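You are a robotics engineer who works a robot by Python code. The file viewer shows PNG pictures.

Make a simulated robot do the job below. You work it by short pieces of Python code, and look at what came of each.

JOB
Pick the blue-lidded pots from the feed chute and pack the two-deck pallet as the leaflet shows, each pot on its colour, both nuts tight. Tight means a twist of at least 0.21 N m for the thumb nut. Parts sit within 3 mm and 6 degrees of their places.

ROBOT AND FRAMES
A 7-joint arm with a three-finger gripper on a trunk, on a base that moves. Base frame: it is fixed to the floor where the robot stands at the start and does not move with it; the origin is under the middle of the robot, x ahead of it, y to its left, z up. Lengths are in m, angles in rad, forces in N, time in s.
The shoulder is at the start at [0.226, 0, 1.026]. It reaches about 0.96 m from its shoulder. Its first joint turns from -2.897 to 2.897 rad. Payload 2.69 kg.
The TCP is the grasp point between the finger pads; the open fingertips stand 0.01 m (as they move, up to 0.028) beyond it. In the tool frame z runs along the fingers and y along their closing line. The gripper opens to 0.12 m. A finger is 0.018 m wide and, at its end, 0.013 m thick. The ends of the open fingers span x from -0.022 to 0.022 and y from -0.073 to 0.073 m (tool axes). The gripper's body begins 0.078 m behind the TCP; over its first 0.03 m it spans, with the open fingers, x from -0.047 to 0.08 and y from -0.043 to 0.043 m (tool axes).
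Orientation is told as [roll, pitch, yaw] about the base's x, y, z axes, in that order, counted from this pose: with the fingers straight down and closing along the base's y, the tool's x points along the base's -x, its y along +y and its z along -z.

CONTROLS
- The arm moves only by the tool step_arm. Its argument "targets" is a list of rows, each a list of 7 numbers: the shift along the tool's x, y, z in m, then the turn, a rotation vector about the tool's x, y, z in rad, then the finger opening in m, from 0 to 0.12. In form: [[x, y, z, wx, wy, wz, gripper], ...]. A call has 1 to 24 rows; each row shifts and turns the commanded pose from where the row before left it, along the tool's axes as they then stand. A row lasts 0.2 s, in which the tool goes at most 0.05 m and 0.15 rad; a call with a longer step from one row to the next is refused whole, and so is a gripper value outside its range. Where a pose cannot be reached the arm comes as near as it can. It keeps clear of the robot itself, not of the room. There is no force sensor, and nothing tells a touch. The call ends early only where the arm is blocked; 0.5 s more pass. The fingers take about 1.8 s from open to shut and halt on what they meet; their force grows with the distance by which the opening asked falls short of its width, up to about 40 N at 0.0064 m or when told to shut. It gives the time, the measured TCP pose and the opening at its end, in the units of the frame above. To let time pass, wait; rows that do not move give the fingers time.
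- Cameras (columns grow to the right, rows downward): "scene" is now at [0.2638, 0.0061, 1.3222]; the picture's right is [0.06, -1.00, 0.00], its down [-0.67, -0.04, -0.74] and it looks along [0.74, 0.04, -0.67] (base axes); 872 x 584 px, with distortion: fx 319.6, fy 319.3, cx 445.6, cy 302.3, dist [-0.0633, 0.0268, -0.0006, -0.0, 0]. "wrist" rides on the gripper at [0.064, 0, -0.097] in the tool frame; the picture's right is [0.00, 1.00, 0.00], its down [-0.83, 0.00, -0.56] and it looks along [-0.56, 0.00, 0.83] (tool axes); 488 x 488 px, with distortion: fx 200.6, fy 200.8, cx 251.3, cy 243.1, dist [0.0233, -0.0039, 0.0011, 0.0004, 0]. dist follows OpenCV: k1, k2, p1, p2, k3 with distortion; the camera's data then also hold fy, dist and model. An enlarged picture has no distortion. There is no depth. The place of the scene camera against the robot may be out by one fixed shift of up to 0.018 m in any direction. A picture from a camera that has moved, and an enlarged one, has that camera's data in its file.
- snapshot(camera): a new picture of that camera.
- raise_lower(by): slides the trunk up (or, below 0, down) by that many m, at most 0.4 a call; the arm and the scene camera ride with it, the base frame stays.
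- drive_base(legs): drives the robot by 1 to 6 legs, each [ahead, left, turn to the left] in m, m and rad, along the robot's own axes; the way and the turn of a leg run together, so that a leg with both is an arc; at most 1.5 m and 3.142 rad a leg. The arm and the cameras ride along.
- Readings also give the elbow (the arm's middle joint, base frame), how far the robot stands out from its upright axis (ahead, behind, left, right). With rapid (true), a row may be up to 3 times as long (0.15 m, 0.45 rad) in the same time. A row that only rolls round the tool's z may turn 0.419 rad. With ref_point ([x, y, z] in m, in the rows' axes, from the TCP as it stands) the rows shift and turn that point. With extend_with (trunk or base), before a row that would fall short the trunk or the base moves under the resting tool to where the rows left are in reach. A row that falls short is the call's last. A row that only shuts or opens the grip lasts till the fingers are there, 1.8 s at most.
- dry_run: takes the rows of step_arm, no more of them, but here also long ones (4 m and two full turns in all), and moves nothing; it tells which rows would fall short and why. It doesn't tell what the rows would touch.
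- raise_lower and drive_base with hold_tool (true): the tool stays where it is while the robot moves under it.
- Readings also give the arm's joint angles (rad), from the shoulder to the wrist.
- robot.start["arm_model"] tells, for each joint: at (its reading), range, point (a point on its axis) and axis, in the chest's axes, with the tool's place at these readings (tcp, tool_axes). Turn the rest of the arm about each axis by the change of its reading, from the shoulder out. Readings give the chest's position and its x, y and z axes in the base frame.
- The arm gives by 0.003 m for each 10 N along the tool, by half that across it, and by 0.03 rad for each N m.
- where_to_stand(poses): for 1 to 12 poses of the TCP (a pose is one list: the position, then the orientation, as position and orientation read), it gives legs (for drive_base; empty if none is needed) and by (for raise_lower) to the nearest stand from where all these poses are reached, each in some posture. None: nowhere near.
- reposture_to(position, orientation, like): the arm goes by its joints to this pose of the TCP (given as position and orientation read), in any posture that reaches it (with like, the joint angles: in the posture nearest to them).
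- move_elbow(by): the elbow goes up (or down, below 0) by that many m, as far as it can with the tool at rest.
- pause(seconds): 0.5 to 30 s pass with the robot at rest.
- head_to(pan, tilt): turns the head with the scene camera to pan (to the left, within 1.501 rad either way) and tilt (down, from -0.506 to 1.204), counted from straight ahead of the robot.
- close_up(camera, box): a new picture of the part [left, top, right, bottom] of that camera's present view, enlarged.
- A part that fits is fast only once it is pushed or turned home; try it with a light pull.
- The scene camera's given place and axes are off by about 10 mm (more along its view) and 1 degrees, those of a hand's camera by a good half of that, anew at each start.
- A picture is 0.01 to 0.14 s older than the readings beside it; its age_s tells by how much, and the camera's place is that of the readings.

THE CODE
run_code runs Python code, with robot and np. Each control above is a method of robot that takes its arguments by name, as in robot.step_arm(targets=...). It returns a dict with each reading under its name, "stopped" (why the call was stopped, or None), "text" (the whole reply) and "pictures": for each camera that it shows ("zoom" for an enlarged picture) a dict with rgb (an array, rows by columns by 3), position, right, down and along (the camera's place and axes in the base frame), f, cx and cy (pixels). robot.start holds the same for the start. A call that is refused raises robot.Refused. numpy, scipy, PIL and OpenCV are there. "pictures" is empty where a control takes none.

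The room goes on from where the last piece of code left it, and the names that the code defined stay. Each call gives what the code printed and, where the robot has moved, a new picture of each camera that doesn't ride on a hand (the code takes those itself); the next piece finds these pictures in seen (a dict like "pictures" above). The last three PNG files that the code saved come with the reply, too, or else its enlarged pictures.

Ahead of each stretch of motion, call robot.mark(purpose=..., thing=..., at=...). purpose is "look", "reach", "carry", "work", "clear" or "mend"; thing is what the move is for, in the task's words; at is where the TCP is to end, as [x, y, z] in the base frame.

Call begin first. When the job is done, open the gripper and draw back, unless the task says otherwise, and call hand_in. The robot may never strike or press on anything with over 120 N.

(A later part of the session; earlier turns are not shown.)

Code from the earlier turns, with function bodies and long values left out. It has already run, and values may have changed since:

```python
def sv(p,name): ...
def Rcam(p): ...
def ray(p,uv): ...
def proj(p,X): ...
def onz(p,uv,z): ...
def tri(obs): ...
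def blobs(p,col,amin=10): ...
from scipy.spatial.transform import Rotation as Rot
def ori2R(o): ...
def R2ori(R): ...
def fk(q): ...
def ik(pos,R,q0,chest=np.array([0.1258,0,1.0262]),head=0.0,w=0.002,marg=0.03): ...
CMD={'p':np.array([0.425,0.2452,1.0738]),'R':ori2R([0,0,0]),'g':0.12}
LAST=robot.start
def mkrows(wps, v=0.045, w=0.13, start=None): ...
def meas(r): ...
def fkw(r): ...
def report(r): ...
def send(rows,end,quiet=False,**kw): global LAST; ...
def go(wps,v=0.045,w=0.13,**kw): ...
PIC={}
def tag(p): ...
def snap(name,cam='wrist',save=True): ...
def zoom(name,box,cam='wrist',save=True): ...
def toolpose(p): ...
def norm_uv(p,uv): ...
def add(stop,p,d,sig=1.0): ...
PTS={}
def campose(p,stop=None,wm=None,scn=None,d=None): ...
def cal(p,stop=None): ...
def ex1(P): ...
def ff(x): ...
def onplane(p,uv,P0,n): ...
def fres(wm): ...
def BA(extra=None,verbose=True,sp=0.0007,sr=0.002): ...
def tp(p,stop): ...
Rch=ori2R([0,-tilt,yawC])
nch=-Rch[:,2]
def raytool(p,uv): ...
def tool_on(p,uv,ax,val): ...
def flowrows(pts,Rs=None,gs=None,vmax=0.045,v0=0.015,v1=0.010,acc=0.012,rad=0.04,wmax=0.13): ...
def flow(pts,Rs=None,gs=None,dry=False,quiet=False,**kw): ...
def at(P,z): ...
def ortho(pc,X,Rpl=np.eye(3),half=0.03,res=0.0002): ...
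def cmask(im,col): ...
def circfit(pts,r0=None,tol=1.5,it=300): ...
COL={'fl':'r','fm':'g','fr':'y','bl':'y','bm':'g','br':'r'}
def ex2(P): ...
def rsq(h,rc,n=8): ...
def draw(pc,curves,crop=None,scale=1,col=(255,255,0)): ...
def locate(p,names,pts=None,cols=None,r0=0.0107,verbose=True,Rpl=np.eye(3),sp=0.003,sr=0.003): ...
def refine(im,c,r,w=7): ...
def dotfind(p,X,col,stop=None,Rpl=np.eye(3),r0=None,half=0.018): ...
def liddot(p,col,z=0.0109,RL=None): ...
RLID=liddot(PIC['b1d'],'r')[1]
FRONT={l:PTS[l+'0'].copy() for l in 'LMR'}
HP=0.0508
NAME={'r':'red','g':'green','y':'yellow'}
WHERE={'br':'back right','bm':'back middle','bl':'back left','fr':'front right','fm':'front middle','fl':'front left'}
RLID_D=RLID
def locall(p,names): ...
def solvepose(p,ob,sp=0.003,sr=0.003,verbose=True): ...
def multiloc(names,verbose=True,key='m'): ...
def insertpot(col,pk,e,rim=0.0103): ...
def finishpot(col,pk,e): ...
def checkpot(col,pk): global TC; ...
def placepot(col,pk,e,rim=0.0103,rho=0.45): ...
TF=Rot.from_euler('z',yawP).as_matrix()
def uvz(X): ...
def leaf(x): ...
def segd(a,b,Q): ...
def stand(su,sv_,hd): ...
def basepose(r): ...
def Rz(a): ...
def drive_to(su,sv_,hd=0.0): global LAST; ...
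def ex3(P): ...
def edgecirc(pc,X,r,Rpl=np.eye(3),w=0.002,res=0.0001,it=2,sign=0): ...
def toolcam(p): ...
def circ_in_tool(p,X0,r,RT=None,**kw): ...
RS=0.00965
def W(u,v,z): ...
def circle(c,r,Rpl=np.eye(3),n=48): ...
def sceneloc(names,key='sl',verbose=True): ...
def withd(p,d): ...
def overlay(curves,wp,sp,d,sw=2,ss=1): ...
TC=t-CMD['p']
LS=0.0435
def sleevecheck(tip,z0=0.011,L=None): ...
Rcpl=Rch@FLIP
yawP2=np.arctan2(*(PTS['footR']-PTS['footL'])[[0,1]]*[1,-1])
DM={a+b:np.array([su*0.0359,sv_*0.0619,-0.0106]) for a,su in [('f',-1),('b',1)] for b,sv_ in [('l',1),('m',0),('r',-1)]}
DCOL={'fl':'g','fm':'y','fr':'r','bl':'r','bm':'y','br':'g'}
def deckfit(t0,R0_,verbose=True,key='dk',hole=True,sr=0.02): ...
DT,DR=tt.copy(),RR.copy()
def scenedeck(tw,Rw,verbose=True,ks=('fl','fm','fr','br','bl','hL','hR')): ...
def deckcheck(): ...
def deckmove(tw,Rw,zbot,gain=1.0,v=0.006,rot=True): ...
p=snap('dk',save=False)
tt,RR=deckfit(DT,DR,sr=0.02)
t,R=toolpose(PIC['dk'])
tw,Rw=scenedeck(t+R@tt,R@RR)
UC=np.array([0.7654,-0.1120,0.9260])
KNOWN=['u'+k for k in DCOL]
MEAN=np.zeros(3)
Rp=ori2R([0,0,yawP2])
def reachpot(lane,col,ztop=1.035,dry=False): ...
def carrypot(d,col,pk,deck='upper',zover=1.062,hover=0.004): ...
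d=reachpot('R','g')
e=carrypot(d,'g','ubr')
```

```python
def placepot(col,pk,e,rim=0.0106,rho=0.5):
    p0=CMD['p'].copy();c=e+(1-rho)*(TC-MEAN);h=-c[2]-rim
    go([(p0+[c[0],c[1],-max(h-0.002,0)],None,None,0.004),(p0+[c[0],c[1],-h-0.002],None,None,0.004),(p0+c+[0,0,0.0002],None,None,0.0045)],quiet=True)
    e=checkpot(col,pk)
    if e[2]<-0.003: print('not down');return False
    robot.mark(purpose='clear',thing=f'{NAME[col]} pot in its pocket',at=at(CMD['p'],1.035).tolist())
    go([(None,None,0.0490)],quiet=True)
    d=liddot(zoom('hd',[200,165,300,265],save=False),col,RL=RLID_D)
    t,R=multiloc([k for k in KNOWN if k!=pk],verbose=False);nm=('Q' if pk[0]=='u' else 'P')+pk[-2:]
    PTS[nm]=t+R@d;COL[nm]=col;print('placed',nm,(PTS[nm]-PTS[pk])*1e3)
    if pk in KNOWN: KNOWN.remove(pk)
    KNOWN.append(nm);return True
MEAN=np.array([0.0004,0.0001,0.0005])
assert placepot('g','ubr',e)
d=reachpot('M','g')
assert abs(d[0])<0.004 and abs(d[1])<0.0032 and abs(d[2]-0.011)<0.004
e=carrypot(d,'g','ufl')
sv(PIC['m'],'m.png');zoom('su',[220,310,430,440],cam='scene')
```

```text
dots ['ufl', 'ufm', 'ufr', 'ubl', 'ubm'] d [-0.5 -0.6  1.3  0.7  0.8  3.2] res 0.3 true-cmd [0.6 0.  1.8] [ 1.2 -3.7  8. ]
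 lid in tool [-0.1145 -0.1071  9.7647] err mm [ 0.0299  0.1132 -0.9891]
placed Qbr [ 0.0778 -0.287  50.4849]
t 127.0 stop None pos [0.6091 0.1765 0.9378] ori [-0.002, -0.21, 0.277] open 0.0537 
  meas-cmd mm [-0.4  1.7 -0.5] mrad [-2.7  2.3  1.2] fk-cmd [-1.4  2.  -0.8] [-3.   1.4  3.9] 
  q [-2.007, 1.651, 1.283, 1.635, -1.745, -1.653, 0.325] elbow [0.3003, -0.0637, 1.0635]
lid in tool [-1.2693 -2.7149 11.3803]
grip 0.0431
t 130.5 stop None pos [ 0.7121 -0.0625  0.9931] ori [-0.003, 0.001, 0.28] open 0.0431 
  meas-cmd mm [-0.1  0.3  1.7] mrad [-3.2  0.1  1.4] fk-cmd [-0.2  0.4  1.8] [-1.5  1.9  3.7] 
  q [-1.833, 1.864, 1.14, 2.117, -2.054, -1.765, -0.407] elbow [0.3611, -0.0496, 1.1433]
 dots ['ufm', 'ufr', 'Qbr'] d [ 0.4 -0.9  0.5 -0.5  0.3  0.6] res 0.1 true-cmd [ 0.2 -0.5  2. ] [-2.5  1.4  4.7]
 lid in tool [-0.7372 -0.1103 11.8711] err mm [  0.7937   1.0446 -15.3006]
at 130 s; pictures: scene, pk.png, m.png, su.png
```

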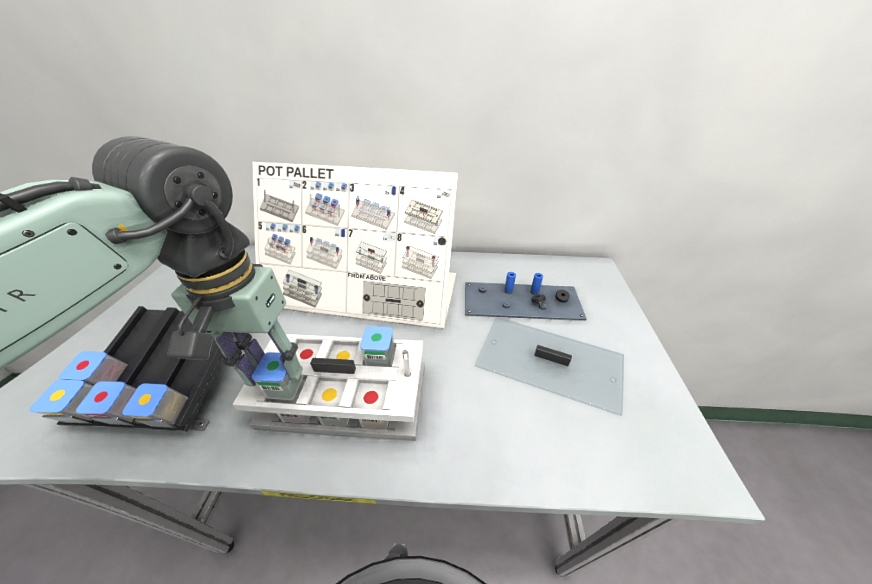

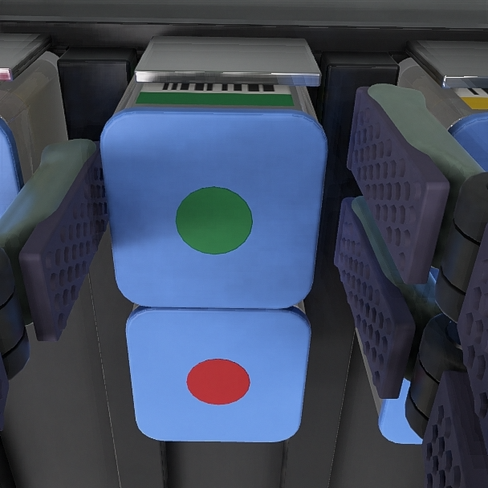

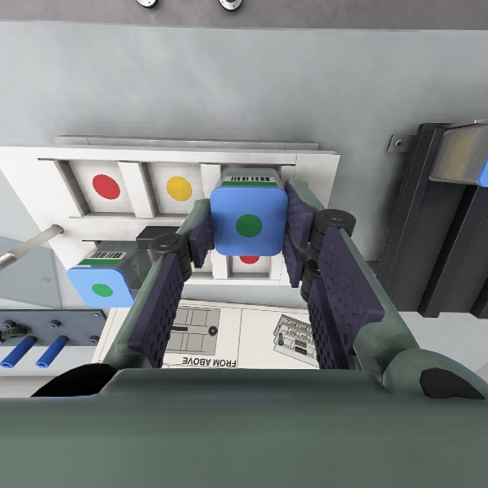

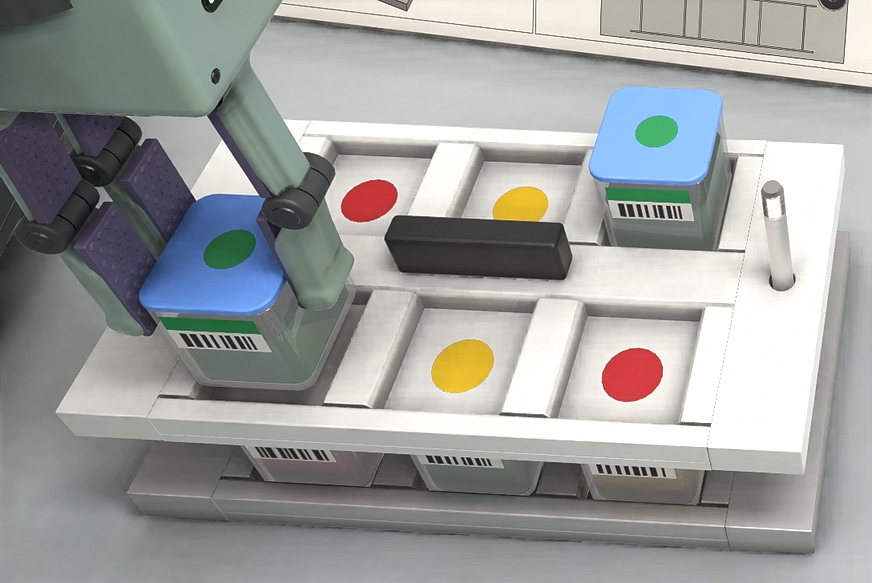

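```python
FRONT['L']=PTS['L0']+TF@np.array([0.0003,-0.003,0]);FRONT['M']=PTS['M0']+TF@np.array([0.0003,-0.0025,0])
assert placepot('g','ufl',e)
d=reachpot('L','y')
assert abs(d[0])<0.004 and abs(d[1])<0.0032 and abs(d[2]-0.011)<0.004
e=carrypot(d,'y','ubm')
sv(PIC['m'],'m.png');zoom('su',[220,310,430,440],cam='scene')
```

```text
dots ['ufm', 'ufr', 'ubl', 'Qbr'] d [-0.6 -0.6  0.9 -1.1  0.2  1.5] res 0.2 true-cmd [ 0.5 -0.3  2.1] [-1.5  0.8  5. ]
 lid in tool [-0.7185 -0.1078 11.8395] err mm [-0.273   0.0628 -1.0466]
placed Qfl [ 0.2758 -0.2564 50.5652]
t 135.2 stop None pos [0.5924 0.2378 0.9372] ori [0.001, -0.211, 0.28] open 0.0534 
  meas-cmd mm [ 0.3  0.7 -1.1] mrad [0.4 2.1 4.8] fk-cmd [ 0.2 -0.1 -2.2] [-1.7  3.   2.8] 
  q [-1.922, 1.696, 1.344, 1.372, -1.756, -1.634, 0.503] elbow [0.3275, -0.0492, 1.0767]
lid in tool [-0.311  -0.9344  9.235 ]
grip 0.0434
t 139.9 stop None pos [ 0.7996 -0.1015  0.9869] ori [0.003, -0.004, 0.283] open 0.0434 
  meas-cmd mm [ 0.4  0.8 -2.3] mrad [ 4.  -3.   4.4] fk-cmd [ 0.9 -0.1 -0.2] [ 3.2 -3.4  4.6] 
  q [-1.553, 1.885, 1.199, 2.046, -2.021, -1.735, -0.602] elbow [0.4559, -0.024, 1.1501]
 dots ['ufm', 'ufr', 'ubl', 'Qbr', 'Qfl'] d [-1.3 -0.9  1.4 -1.1 -0.6  2.3] res 0.4 true-cmd [-0.5 -0.8 -0.3] [ 2.1 -3.7  8.9]
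 lid in tool [-0.1321 -0.107   9.1024] err mm [  0.8041   0.9305 -13.6678]
at 140 s; pictures: scene, pk.png, m.png, su.png
```

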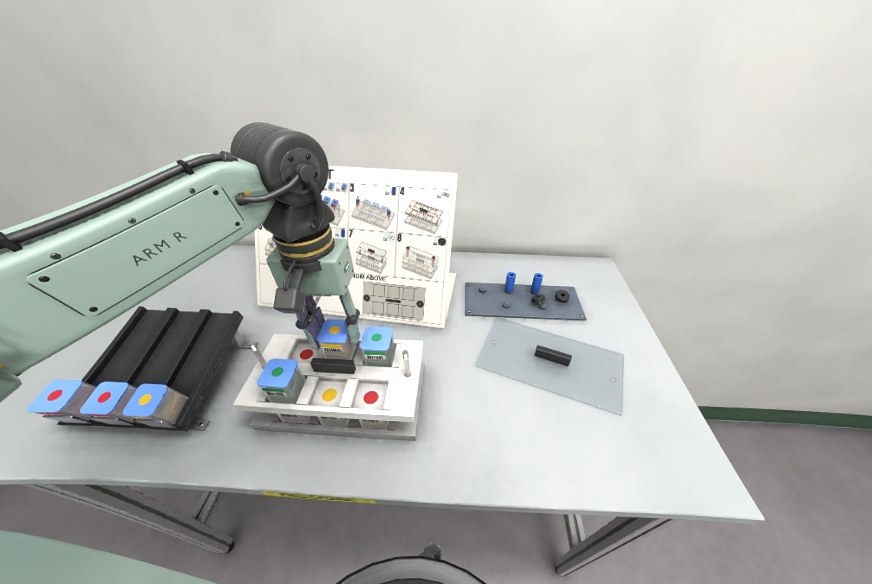

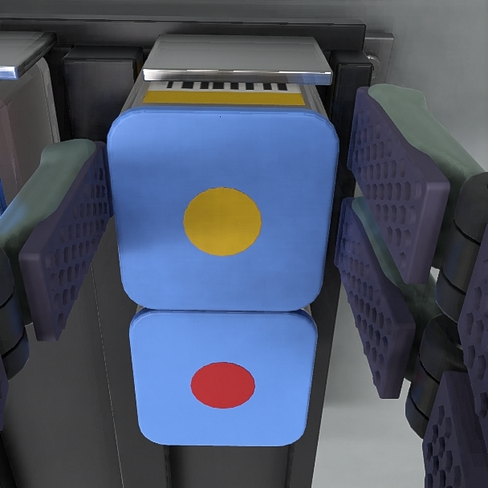

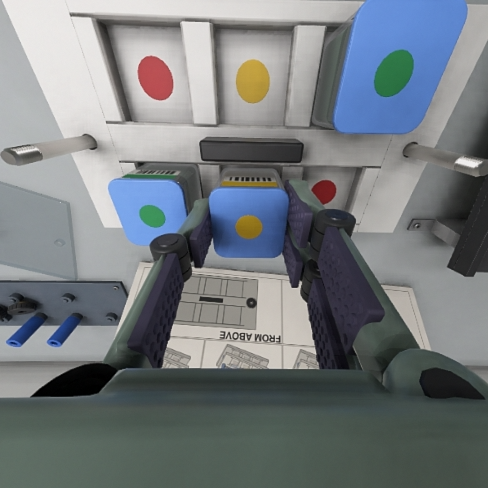

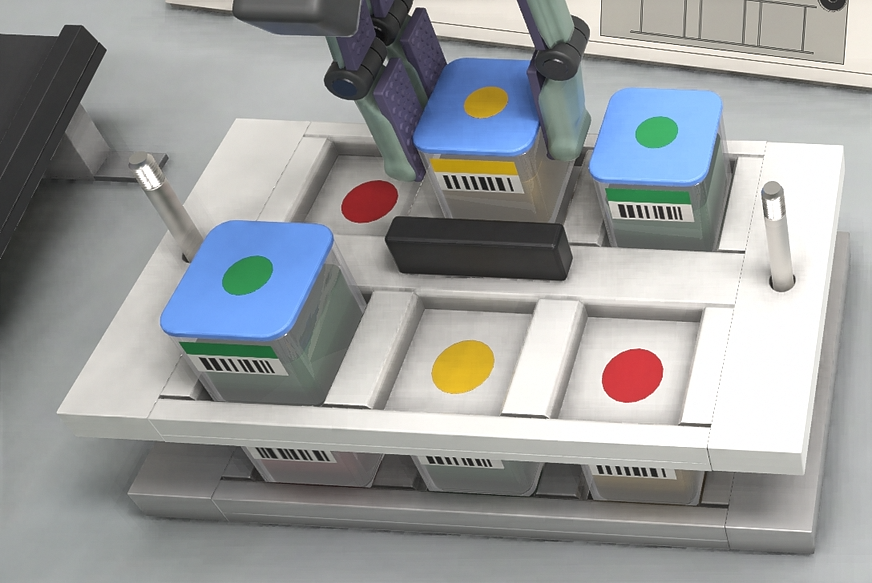

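```python
MEAN=np.array([0.0002,-0.0003,0.001])
assert placepot('y','ubm',e)
d=reachpot('R','y')
assert abs(d[0])<0.004 and abs(d[1])<0.0032 and abs(d[2]-0.011)<0.004
e=carrypot(d,'y','ufm')
sv(PIC['m'],'m.png');zoom('su',[220,310,430,440],cam='scene')
```

```text
dots ['ufm', 'ufr', 'ubl', 'Qbr', 'Qfl'] d [-1.3 -0.7  1.3  0.3 -1.1  2.5] res 0.4 true-cmd [-1.  -1.   0.5] [ 1.2 -4.8  7.6]
 lid in tool [-0.1345 -0.1061  9.1075] err mm [ 0.807   0.5029 -0.3432]
placed Qbm [-1.0004 -0.3567 50.6303]
t 144.4 stop None pos [0.6268 0.1105 0.9382] ori [0.003, -0.214, 0.275] open 0.0536 
  meas-cmd mm [-0.8 -0.9 -0.1] mrad [ 3.1 -0.2  0.2] fk-cmd [-1.5 -0.8 -0.9] [ 0.9 -1.2  0.4] 
  q [-2.07, 1.637, 1.251, 1.876, -1.768, -1.642, 0.15] elbow [0.2813, -0.079, 1.0623]
lid in tool [-1.2383  2.4352 10.238 ]
grip 0.0432
t 148.5 stop None pos [ 0.7312 -0.122   0.9878] ori [-0.001, -0.002, 0.281] open 0.0432 
  meas-cmd mm [ 1.7 -0.1 -1.9] mrad [-0.4 -2.2  2.4] fk-cmd [ 0.8  0.6 -1.8] [-3.4 -0.5  2.7] 
  q [-1.756, 1.878, 1.108, 2.224, -2.103, -1.724, -0.593] elbow [0.3864, -0.0402, 1.1511]
 dots ['ufr', 'Qbm'] d [-0.5 -0.3  1.  -1.3 -0.1  1.4] res 0.2 true-cmd [ 1.1  0.4 -0.9] [-3.2 -0.2  5.7]
 lid in tool [-1.1317 -0.1087 10.2929] err mm [ -0.8264  -0.4167 -12.2984]
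at 149 s; pictures: scene, pk.png, m.png, su.png
```

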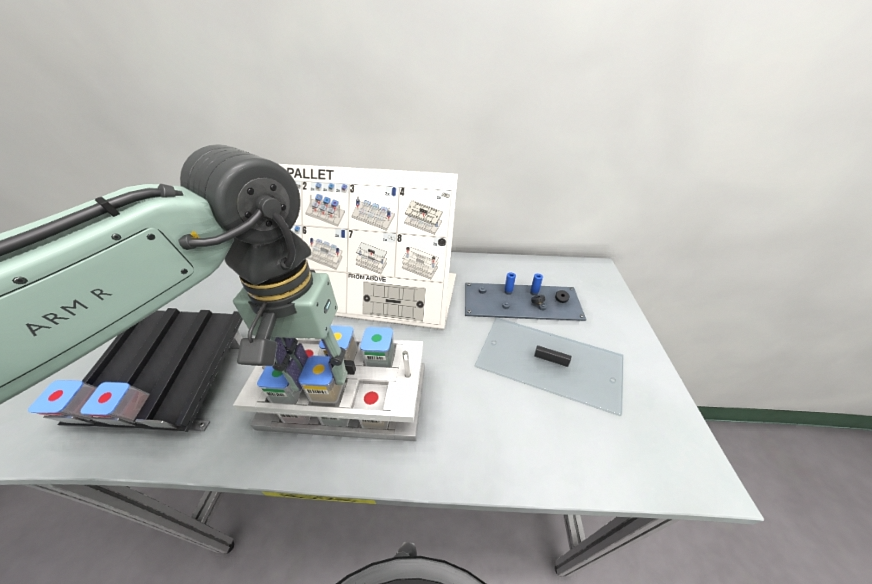

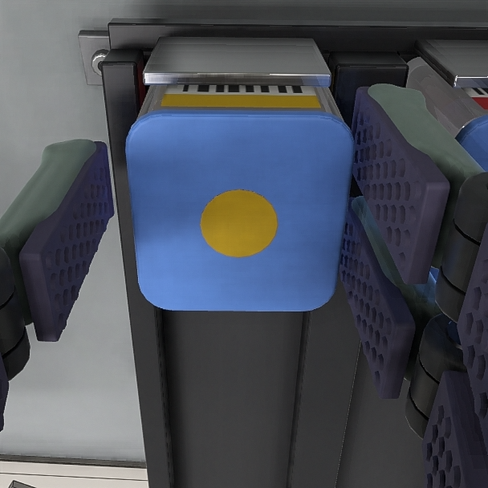

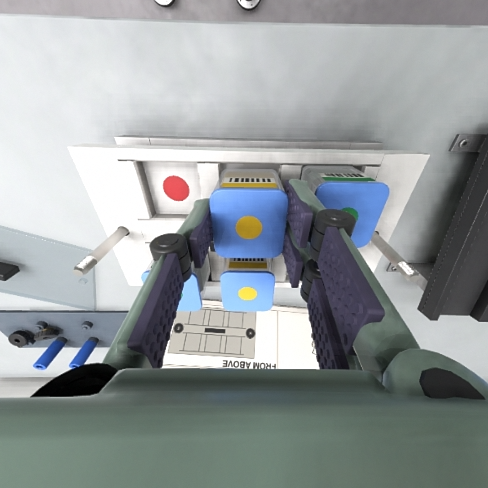

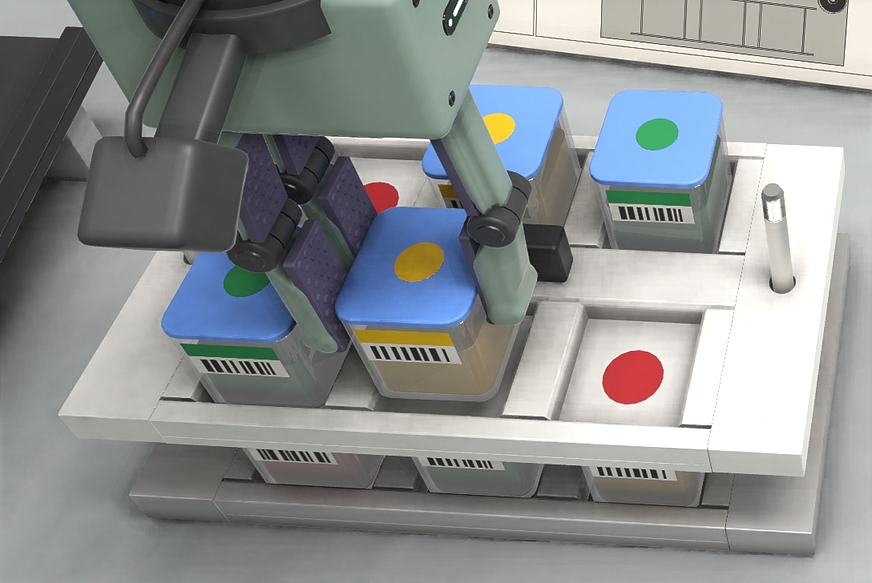

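```python
z=zoom('cz',[20,365,160,435],cam='scene',save=False)
for l in 'LM':
    f=dotfind(z,PTS[l+'0'],'r','now',Rcpl,0.0079);dd=Rcpl.T@(f[0]-PTS[l+'0']);print(l,dd*1e3);FRONT[l]=PTS[l+'0']+Rcpl@np.array([0.0003,np.clip(dd[1],-0.003,0.002),0])
assert placepot('y','ufm',e)
d=reachpot('L','r')
assert abs(d[0])<0.004 and abs(d[1])<0.0035 and abs(d[2]-0.011)<0.004
e=carrypot(d,'r','ubl')
sv(PIC['m'],'m.png');zoom('su',[220,310,430,440],cam='scene')
```

```text
L [-0.6189  1.4751  0.    ]
M [-0.7413 -2.7443  0.    ]
 dots ['ufr', 'Qbm'] d [-0.4 -0.3  1.2 -1.2 -0.1  1.3] res 0.2 true-cmd [-0.5  0.3  0.7] [-3.3 -1.2  5.2]
 lid in tool [-1.1321 -0.1077 10.2953] err mm [ 1.0569 -0.2081 -0.9204]
placed Qfm [-1.1529 -0.0163 50.6536]
t 153.4 stop None pos [0.5901 0.2411 0.9377] ori [-0.004, -0.213, 0.274] open 0.0536 
  meas-cmd mm [-0.8 -0.3 -0.6] mrad [-3.7 -1.1 -2.2] fk-cmd [ 0.7 -0.2 -1. ] [-3.1  0.7 -2. ] 
  q [-1.913, 1.663, 1.312, 1.363, -1.719, -1.66, 0.511] elbow [0.3275, -0.0465, 1.0716]
lid in tool [-0.5498  1.137  10.623 ]
grip 0.0432
t 157.8 stop None pos [ 0.7815 -0.0437  0.9903] ori [-0.002, 0.0, 0.28] open 0.0432 
  meas-cmd mm [-0.7 -1.2  0.2] mrad [-1.9 -0.6  1.4] fk-cmd [-0.9  0.2 -0.1] [-1.4  1.3  1.5] 
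  q [-1.625, 1.878, 1.232, 1.943, -1.988, -1.758, -0.419] elbow [0.4292, -0.0256, 1.1443]
 dots ['ufr', 'Qbr', 'Qfl', 'Qbm', 'Qfm'] d [-0.1 -0.6  1.2  0.4  0.3  2.4] res 0.8 true-cmd [-0.6 -1.5  0.9] [-1.3  0.4  5.9]
 lid in tool [-0.0699 -0.1107 10.5403] err mm [  1.2549   1.487  -14.3248]
at 158 s; pictures: scene, pk.png, m.png, su.png
```

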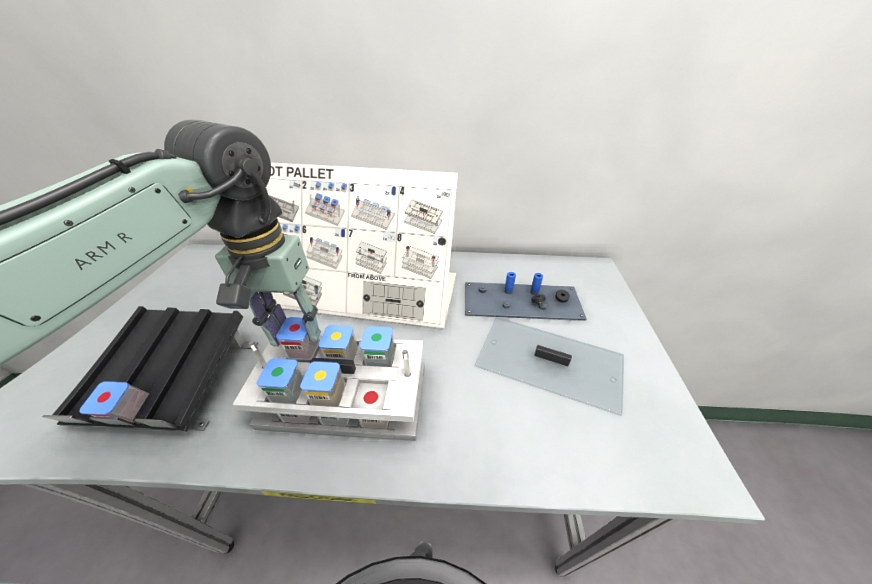

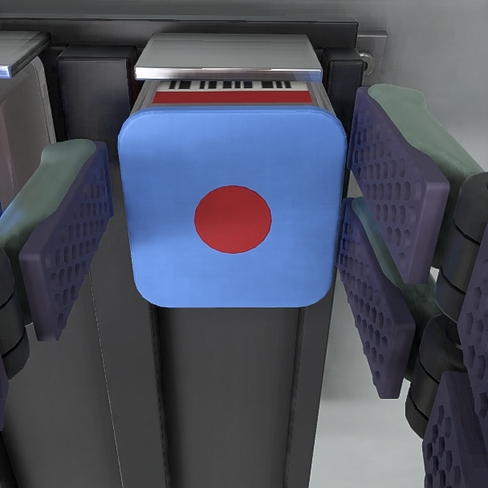

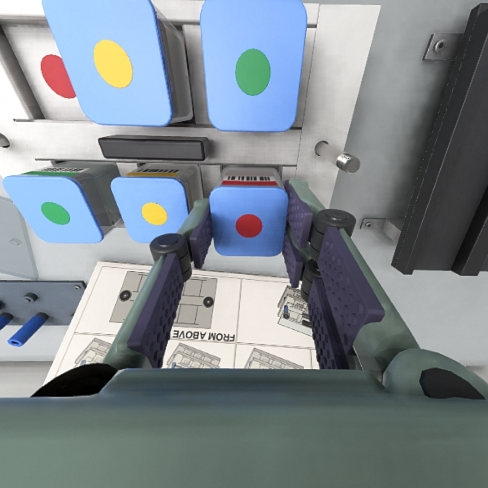

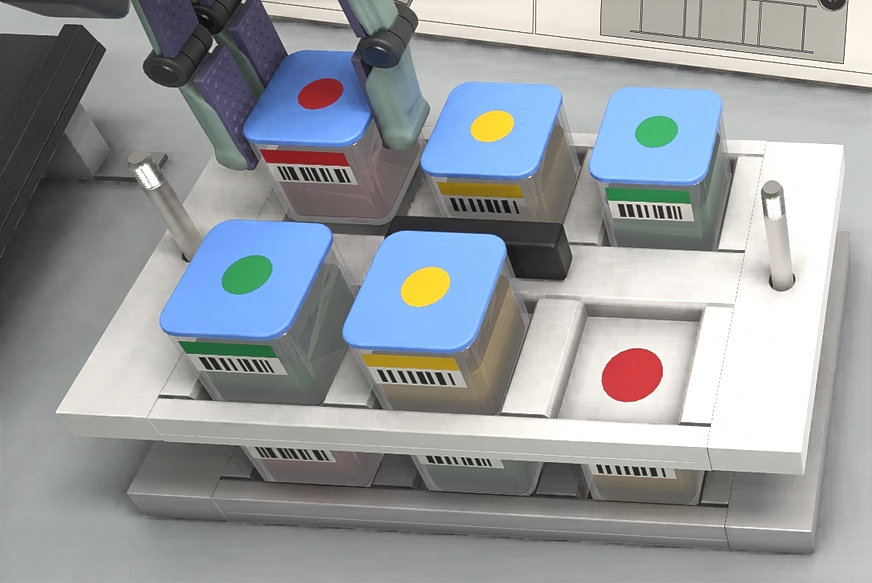

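```python
MEAN=np.array([-0.0002,-0.0004,0.001])
assert placepot('r','ubl',e)
d=reachpot('M','r')
assert abs(d[0])<0.004 and abs(d[1])<0.0035 and abs(d[2]-0.011)<0.004
e=carrypot(d,'r','ufr')
sv(PIC['m'],'m.png');zoom('su',[220,310,430,440],cam='scene')
```

```text
dots ['Qbr', 'Qfl', 'Qbm', 'Qfm'] d [-0.6 -0.2  1.7  0.4  0.8  2.6] res 0.8 true-cmd [-0.3  0.4  1.4] [-1.5  1.8  5.9]
 lid in tool [-0.073  -0.1137 10.5471] err mm [-0.0596 -1.3182 -0.6019]
placed Qbl [-0.0379  1.2896 50.8368]
t 162.7 stop None pos [0.6102 0.1762 0.9366] ori [-0.002, -0.212, 0.282] open 0.0537 
  meas-cmd mm [ 0.1  2.3 -1.8] mrad [-2.1  0.4  6.2] fk-cmd [ 1.4  1.5 -1.5] [-1.9 -2.8  4.4] 
  q [-2.002, 1.641, 1.269, 1.637, -1.737, -1.663, 0.318] elbow [0.3017, -0.0661, 1.0578]
lid in tool [-0.3722 -2.2698  8.5351]
grip 0.0429
t 167.5 stop None pos [ 0.7474 -0.1829  0.9889] ori [-0.004, -0.002, 0.283] open 0.0429 
  meas-cmd mm [-0.4 -1.8  0.9] mrad [-3.3 -3.   4.4] fk-cmd [ 0.5 -1.8  1.2] [-2.8 -3.1  3.4] 
  q [-1.625, 1.881, 1.052, 2.3, -2.152, -1.716, -0.813] elbow [0.4278, -0.0297, 1.1524]
 dots ['Qbr', 'Qfl', 'Qfm', 'Qbl'] d [-0.2 -1.1  1.   1.8 -1.5  1. ] res 0.9 true-cmd [-0.1 -3.1  1.6] [-0.9 -4.9  6. ]
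 lid in tool [-0.2697 -0.1097  8.5654] err mm [ -0.3519   2.8755 -14.8921]
at 167 s; pictures: scene, pk.png, m.png, su.png
```

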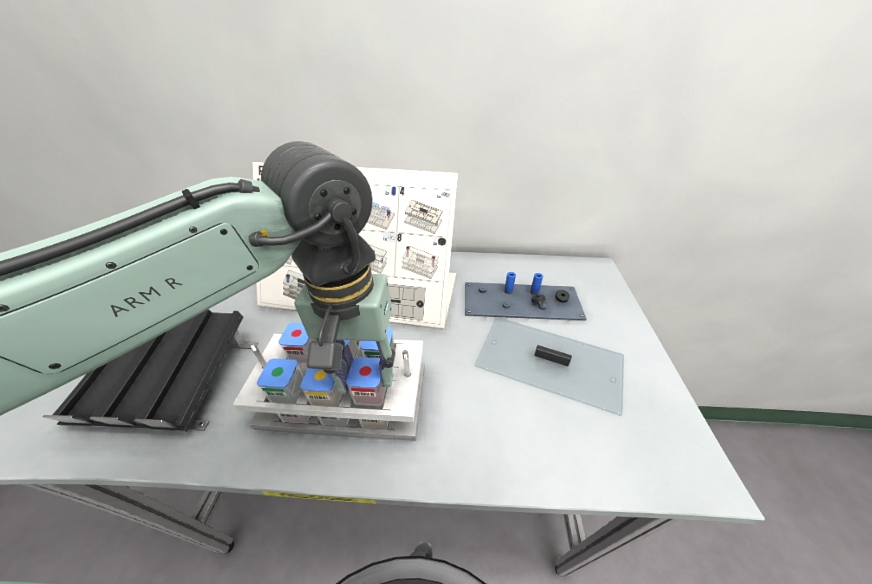

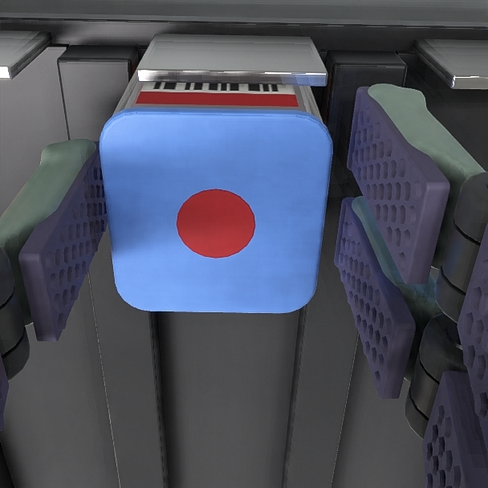

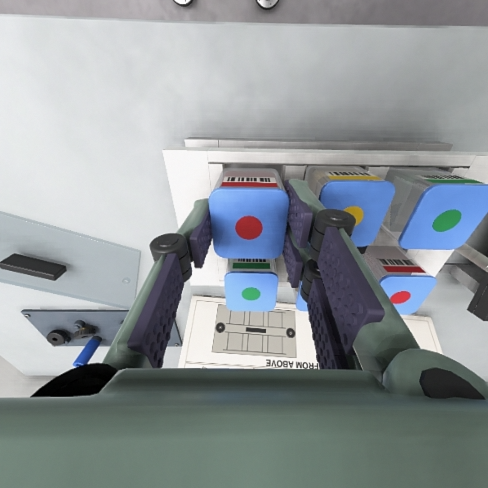

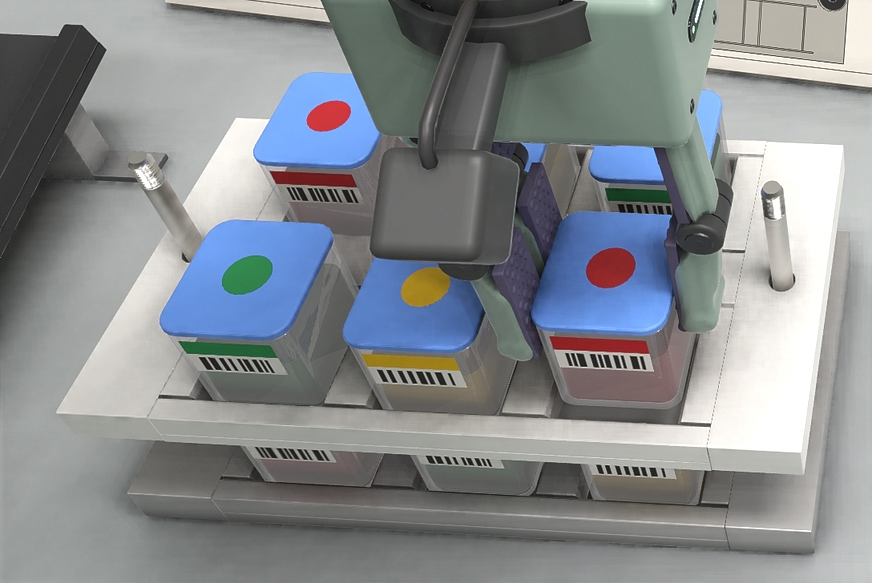

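```python
go([(CMD['p']+[e[0]*0.75,e[1]*0.75,-0.002],None,None)],quiet=True)
e=checkpot('r','ufr')
assert np.hypot(e[0],e[1])<0.002
MEAN=0.6*TC
assert placepot('r','ufr',e)
sv(PIC['m'],'m.png');zoom('su',[220,310,430,440],cam='scene')
```

```text
dots ['Qbr', 'Qfl', 'Qbl'] d [-1.  -0.5  1.1  1.1 -1.3  1.8] res 0.9 true-cmd [ 0.6 -2.4  0.5] [-1.9 -3.3  6.2]
 lid in tool [-0.2669 -0.1104  8.5617] err mm [ -0.6772   0.1284 -11.7303]
 dots ['Qbr', 'Qfl', 'Qbl'] d [-0.5 -1.3  1.3  1.5 -1.1  1. ] res 0.9 true-cmd [-0.2 -1.2  0.4] [-1.5 -3.4  5.9]
 lid in tool [-0.2643 -0.11    8.5567] err mm [ 0.6516 -0.8246 -0.2354]
placed Qfr [-1.0622  1.0037 50.6292]
at 170 s; pictures: scene, m.png, su.png
```

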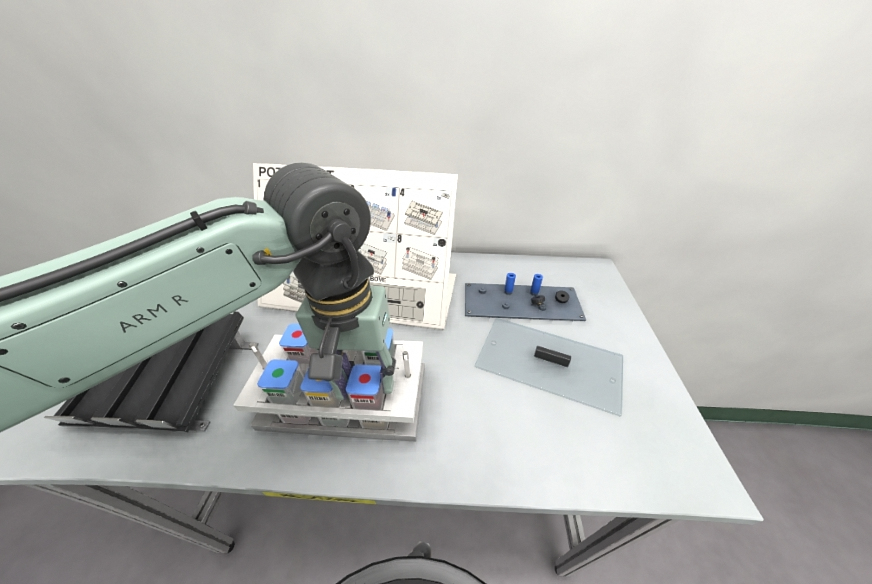

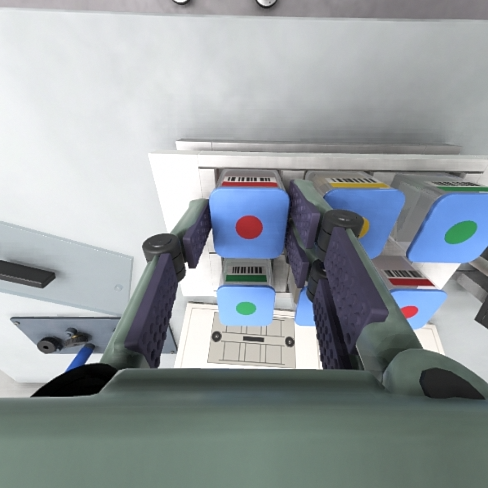

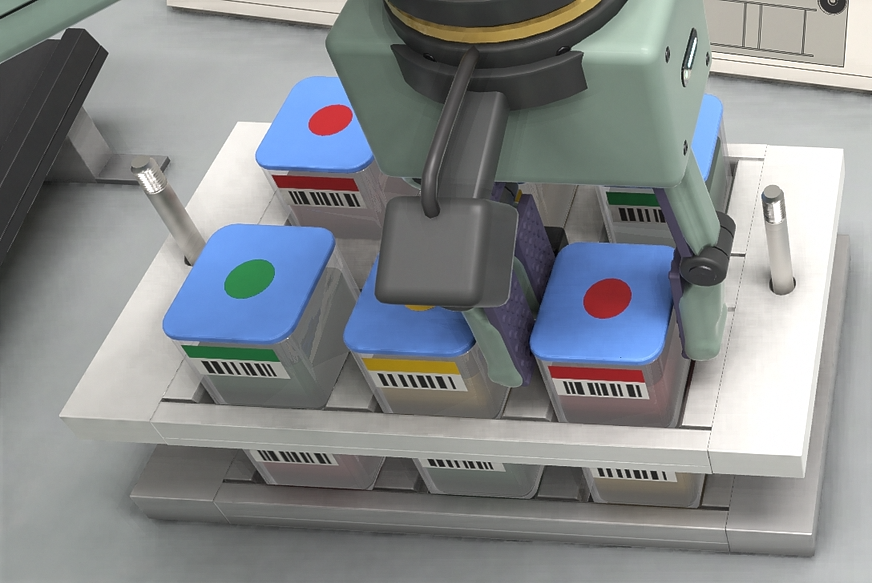

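```python
KNOWN=['Q'+k for k in DCOL];MEAN=np.array([0.0,-0.0004,0.0007])
def reachsleeve(k,via,R=None):
    tg=at(PTS[k],PTS[k][2]+0.0115)-np.array([0.0005,0.0015,0])
    robot.mark(purpose='reach',thing='blue spacer sleeve on the parts tray',at=tg.tolist())
    args=([at(CMD['p'],1.035),via,at(tg,0.99),at(tg,0.945),tg],[None,Rp,None,None,None],[None,0.033,None,None,None]);kw=dict(rad=[0.025,0.06,0.03,0.01],v0=0.012,v1=0.008,wmax=0.145)
    rows,tr=flowrows(*args,**kw);txt=robot.dry_run(targets=rows[:24])['text']
    if 'every row' not in txt: print(txt);raise RuntimeError('reach')
    flow(*args,**kw)
    zoom('h1',[205,180,295,270]);f=circ_in_tool(PIC['h1'],[0.0,0,0.012],RS,w=0.004);print(f);f=circ_in_tool(PIC['h1'],f[0],0.0055,RT=0.0055,w=0.0007);print(f);return f[0]
c=reachsleeve('s3',W(0.86,-0.56,1.035));snap('n0')
```

```text
t 173.3 stop None pos [ 1.1258 -0.3212  0.9162] ori [-0.003, 0.0, 0.283] open 0.0333 
  meas-cmd mm [1.1 0.6 0.4] mrad [-2.9 -0.8  4.4] fk-cmd [ 0.1 -0.5  0.2] [-2.6 -1.9  2.5] 
  q [-0.407, 1.834, 1.592, 1.208, -1.826, -1.641, -0.817] elbow [0.7981, -0.1647, 1.1162]
(array([0.0001, 0.0005, 0.012 ]), np.float64(0.009793693838256455), 0.8611111111111112)
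(array([-0.0002,  0.0005,  0.012 ]), np.float64(0.005498164136127841), 0.9722222222222222)
at 173 s; pictures: scene, h1.png, n0.png
```

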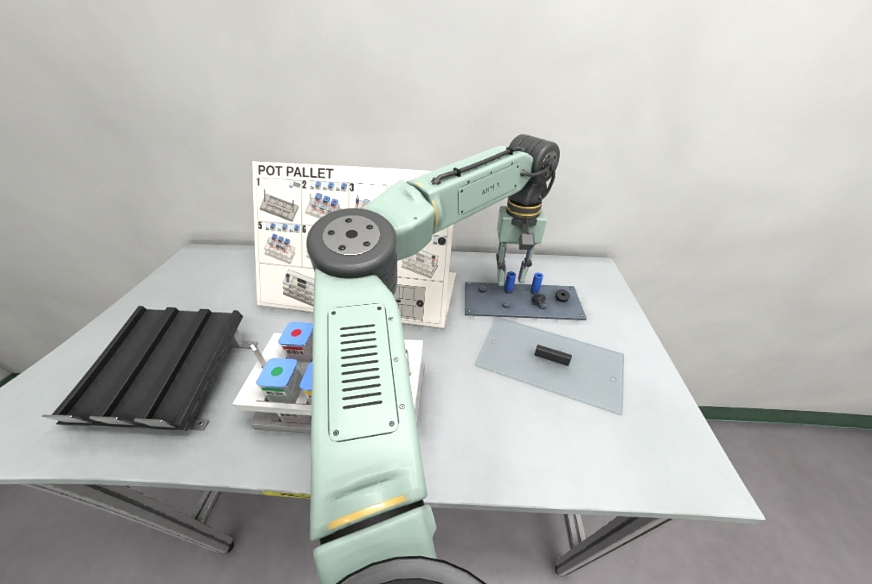

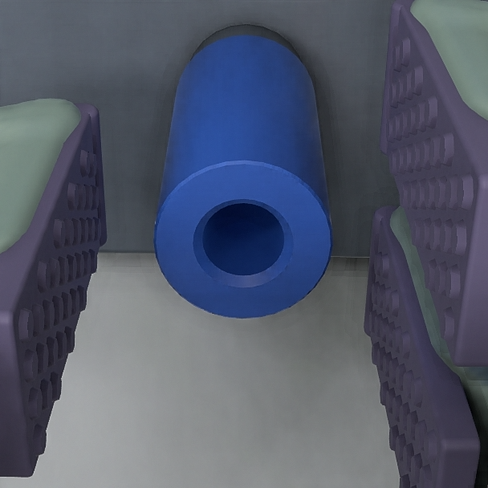

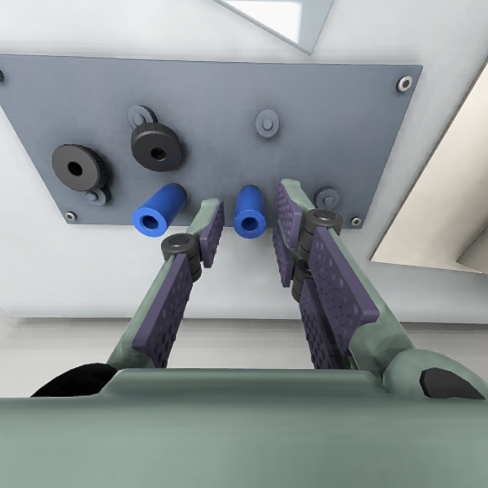

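```python
zoom('n0a',[110,95,200,185],save=False);zoom('n0b',[35,125,125,215],save=False);zoom('n0t',[0,40,430,240],save=False)
def gripsleeve(c):
    corr=np.array([c[0],c[1]-0.0002,0])
    if np.linalg.norm(corr)>0.0012: go([(CMD['p']+CMD['R']@corr,None,0.027),(None,None,0.0145)],quiet=True)
    else: go([(None,None,0.0145)],quiet=True)
    print('open',LAST['opening']);zoom('h2',[205,180,295,270],save=False);f=circ_in_tool(PIC['h2'],[c[0]*0.5,0.0002,c[2]],0.0055,RT=0.0055,w=0.0007);print(f);return f[0]
top=gripsleeve(c)
tg=PTS['tipL']+[0,0,0.005]-Rp@(top+[0,0,LS])-MEAN
robot.mark(purpose='carry',thing='spacer sleeve onto the left rod above the upper deck',at=at(tg,0.981).tolist())
pts=[at(CMD['p'],0.99),W(0.86,-0.55,1.056),at(tg,1.058),tg];kw=dict(rad=[0.045,0.06,0.012],v0=0.007,v1=0.005,acc=0.009)
flow(pts,dry=True,**kw);flow(pts,**kw)
t,R,top=sleevecheck('tipL',top[2])
def sleeveview(tip,t,R,top):
    d=PIC['m']['d'].copy();zoom('i1',[205,150,295,240],save=False);sceneloc(KNOWN)
    uv=proj(cal(PIC['sl'],'now'),PTS[tip])[0];zoom('i1s',[uv[0]-40,uv[1]-45,uv[0]+40,uv[1]+25],cam='scene',save=False)
    cur=[circle(t+R@top,RS,R),circle(t+R@(top+[0,0,LS]),RS,R),circle(PTS[tip]-[0,0,0.012],0.004),circle(PTS[tip]-[0,0,0.04],0.004)]
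    overlay(cur,PIC['i1'],PIC['i1s'],d,sw=1.5)
sleeveview('tipL',t,R,top)
```

```text
open 0.0191
(array([-0.0002,  0.0003,  0.0121]), np.float64(0.005494298266980201), 1.0)
18 every row is in reach
t 178.5 stop None pos [ 0.7332 -0.003   1.0414] ori [-0.003, 0.0, 0.283] open 0.0191 
  meas-cmd mm [-1.4  1.   1.3] mrad [-2.9 -0.8  4.4] fk-cmd [-1.5  1.4  2. ] [-2.1 -3.1  4.3] 
  q [-1.742, 1.915, 1.148, 1.845, -2.037, -1.852, -0.257] elbow [0.3932, -0.0423, 1.1626]
 dots ['Qfl', 'Qfm', 'Qfr', 'Qbl', 'Qbm', 'Qbr'] d [-0.3 -0.8  1.2  2.5  3.5  1.5] res 2.1 true-cmd [-1.4  0.2  2.2] [0.3 1.2 7.3]
sleeve top in tool [-0.2094  0.3405 12.0648] tip in tool [-1.4228 -0.6703 62.1787]
 scene dots ['Qfl', 'Qfm', 'Qfr', 'Qbl', 'Qbm', 'Qbr'] [-0.8 -1.8  0.1  0.3 -0.1  1.6] 1.7
at 178 s; pictures: scene, o1.png, o2.png
```

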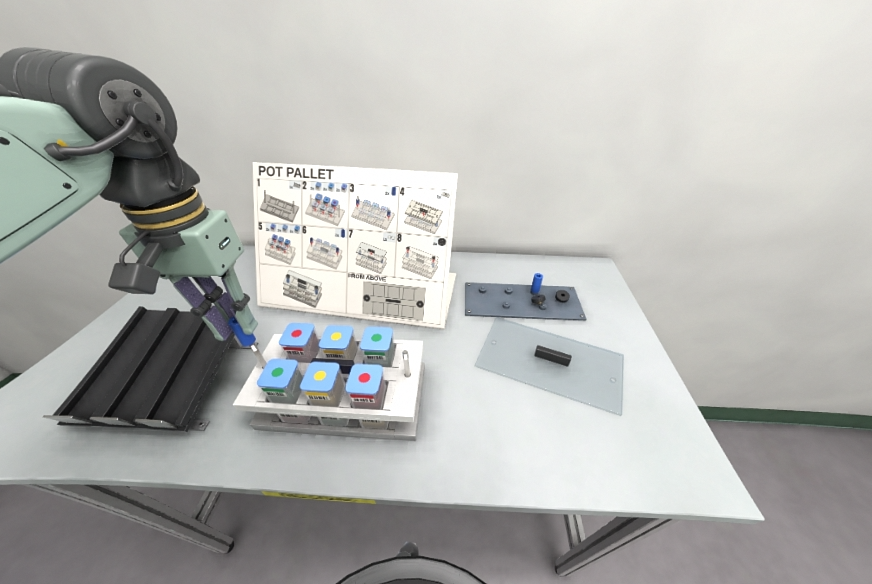

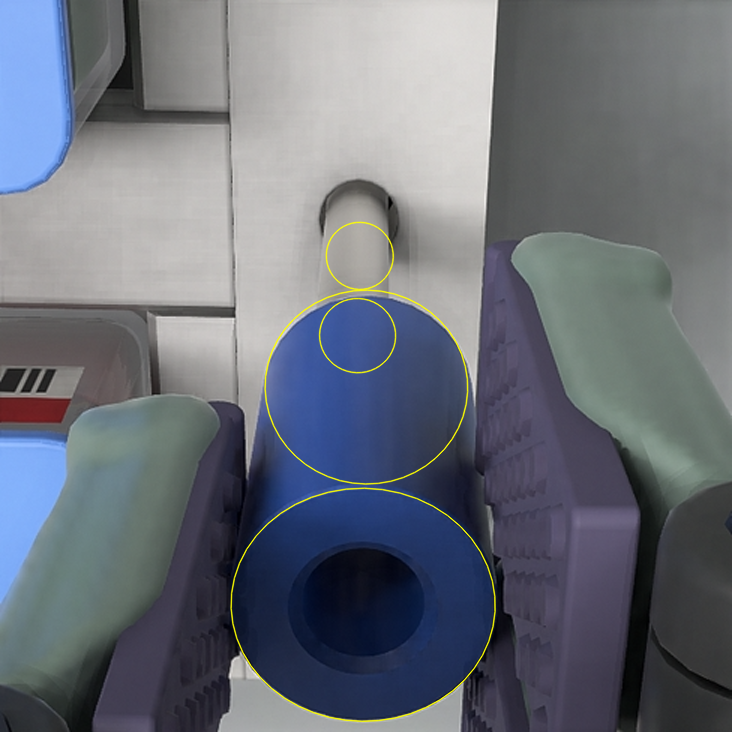

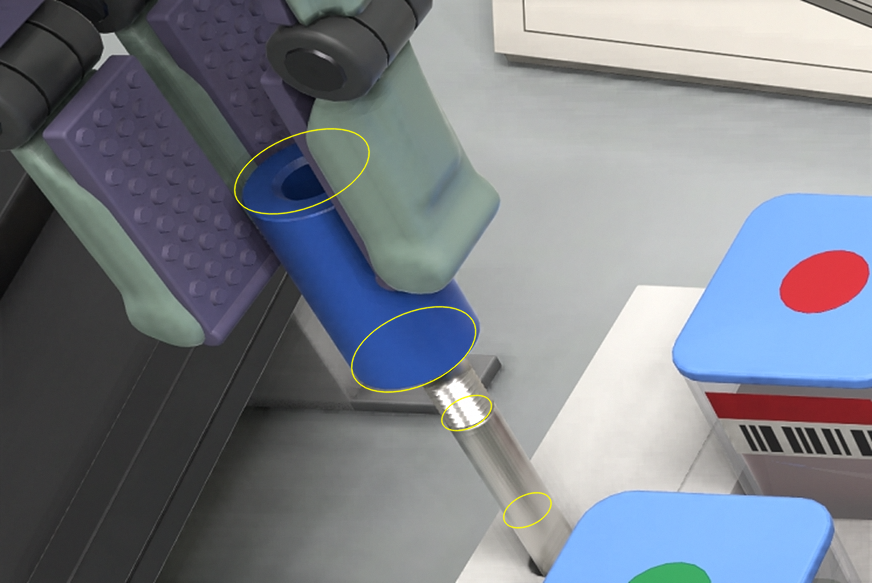

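```python
PTS['seatL']=at(PTS['tipL'],0.926);PTS['seatR']=at(PTS['tipR'],0.926)
def putsleeve(tip,seat,t,R,top):
    e=PTS[tip]-(t+R@(top+[0,0,LS]));print(e);p0=CMD['p'].copy();c=e*0.8
    go([(p0+[c[0],c[1],min(0,e[2]+0.003)],None,None,0.004),(p0+[c[0],c[1],e[2]-0.006],None,None,0.0035),(p0+[c[0],c[1],e[2]-0.014],None,None,0.005)],quiet=True)
    t,R,top2=sleevecheck(tip,top[2])
    assert np.linalg.norm(top2-top)<0.002 and (t-CMD['p'])[2]<0.0045
    e=PTS[seat]-(t+R@(top+[0,0,LS]));print(e)
    flow([CMD['p']+[e[0]*0.5,e[1]*0.5,e[2]]],vmax=0.014,v0=0.008,v1=0.003,acc=0.005,quiet=True)
    t,R=multiloc(KNOWN);e=PTS[seat]-(t+R@(top+[0,0,LS]));print('left to seat',e);return e
e=putsleeve('tipL','seatL',t,R,top);sv(PIC['m'],'m.png');zoom('i3s',[220,325,300,395],cam='scene')
```

```text
[ 0.0014 -0.0006 -0.0066]
 dots ['Qfl', 'Qfm', 'Qbm', 'Qbr'] d [-0.5 -0.2  1.7  0.2  4.6  3.2] res 1.3 true-cmd [-0.9 -1.  -0. ] [-0.7  4.   7.7]
sleeve top in tool [-0.4014  0.3256 12.3108] tip in tool [-0.4861  1.4367 39.2999]
[ 0.      0.0011 -0.0379]
 dots ['Qfl', 'Qfm', 'Qbm'] d [-1.1 -0.4  1.6 -1.4  4.3  2.1] res 0.9 true-cmd [-1.3 -1.4  3.4] [-4.2  2.   7.6]
left to seat [ 0.0002  0.0011 -0.0034]
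at 181 s; pictures: scene, m.png, i3s.png
```

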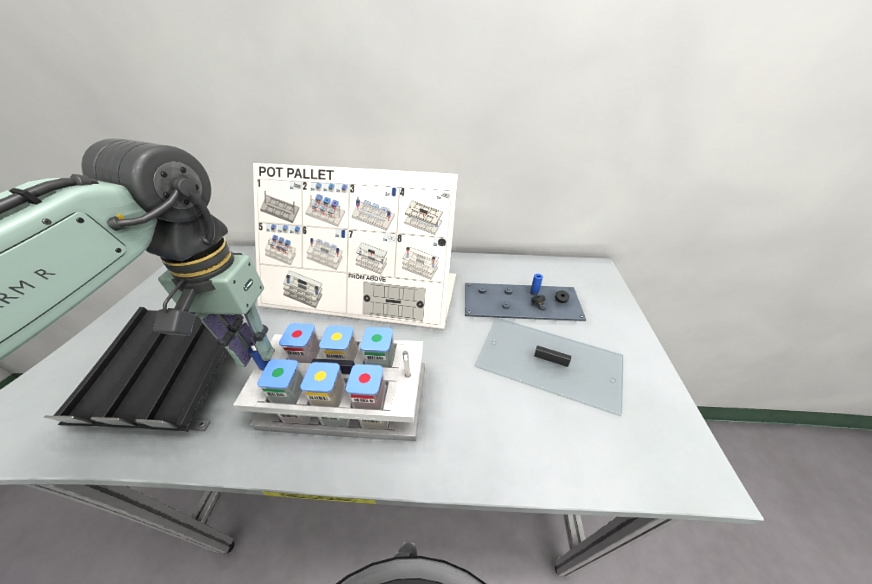

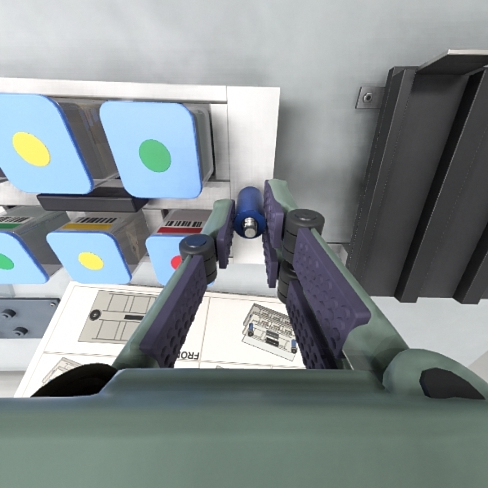

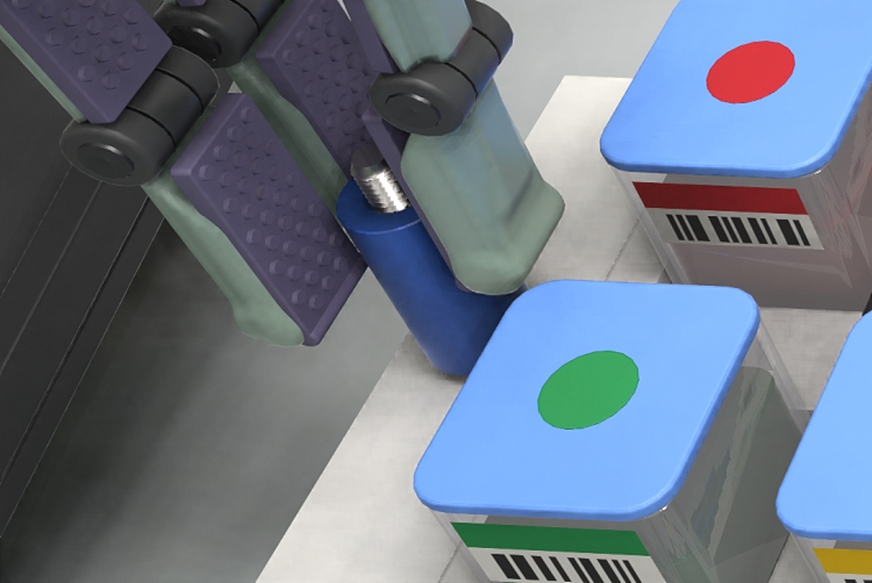

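```python
robot.mark(purpose='clear',thing='spacer sleeve on the left rod',at=at(CMD['p'],1.035).tolist())
go([(None,None,0.027)],quiet=True)
zoom('i4s',[220,325,300,395],cam='scene')
c=reachsleeve('s4',W(0.86,-0.57,1.035));snap('n1')
zoom('n1a',[205,95,295,185],save=False);zoom('n1b',[110,115,200,205],save=False)
```

```text
t 186.0 stop None pos [ 1.1428 -0.3773  0.9179] ori [-0.003, -0.002, 0.282] open 0.0334 
  meas-cmd mm [1.6 2.2 2.1] mrad [-2.3 -2.8  3.4] fk-cmd [1.3 3.  1.9] [-2.4 -2.3  4.4] 
  q [-0.272, 1.82, 1.593, 1.119, -1.806, -1.656, -0.866] elbow [0.8242, -0.2084, 1.1128]
(array([ 0.0005, -0.0016,  0.012 ]), np.float64(0.009723770886710255), 0.8888888888888888)
(array([-0.0001, -0.0016,  0.0128]), np.float64(0.0054599026033249716), 1.0)
at 186 s; pictures: scene, i4s.png, h1.png, n1.png
```

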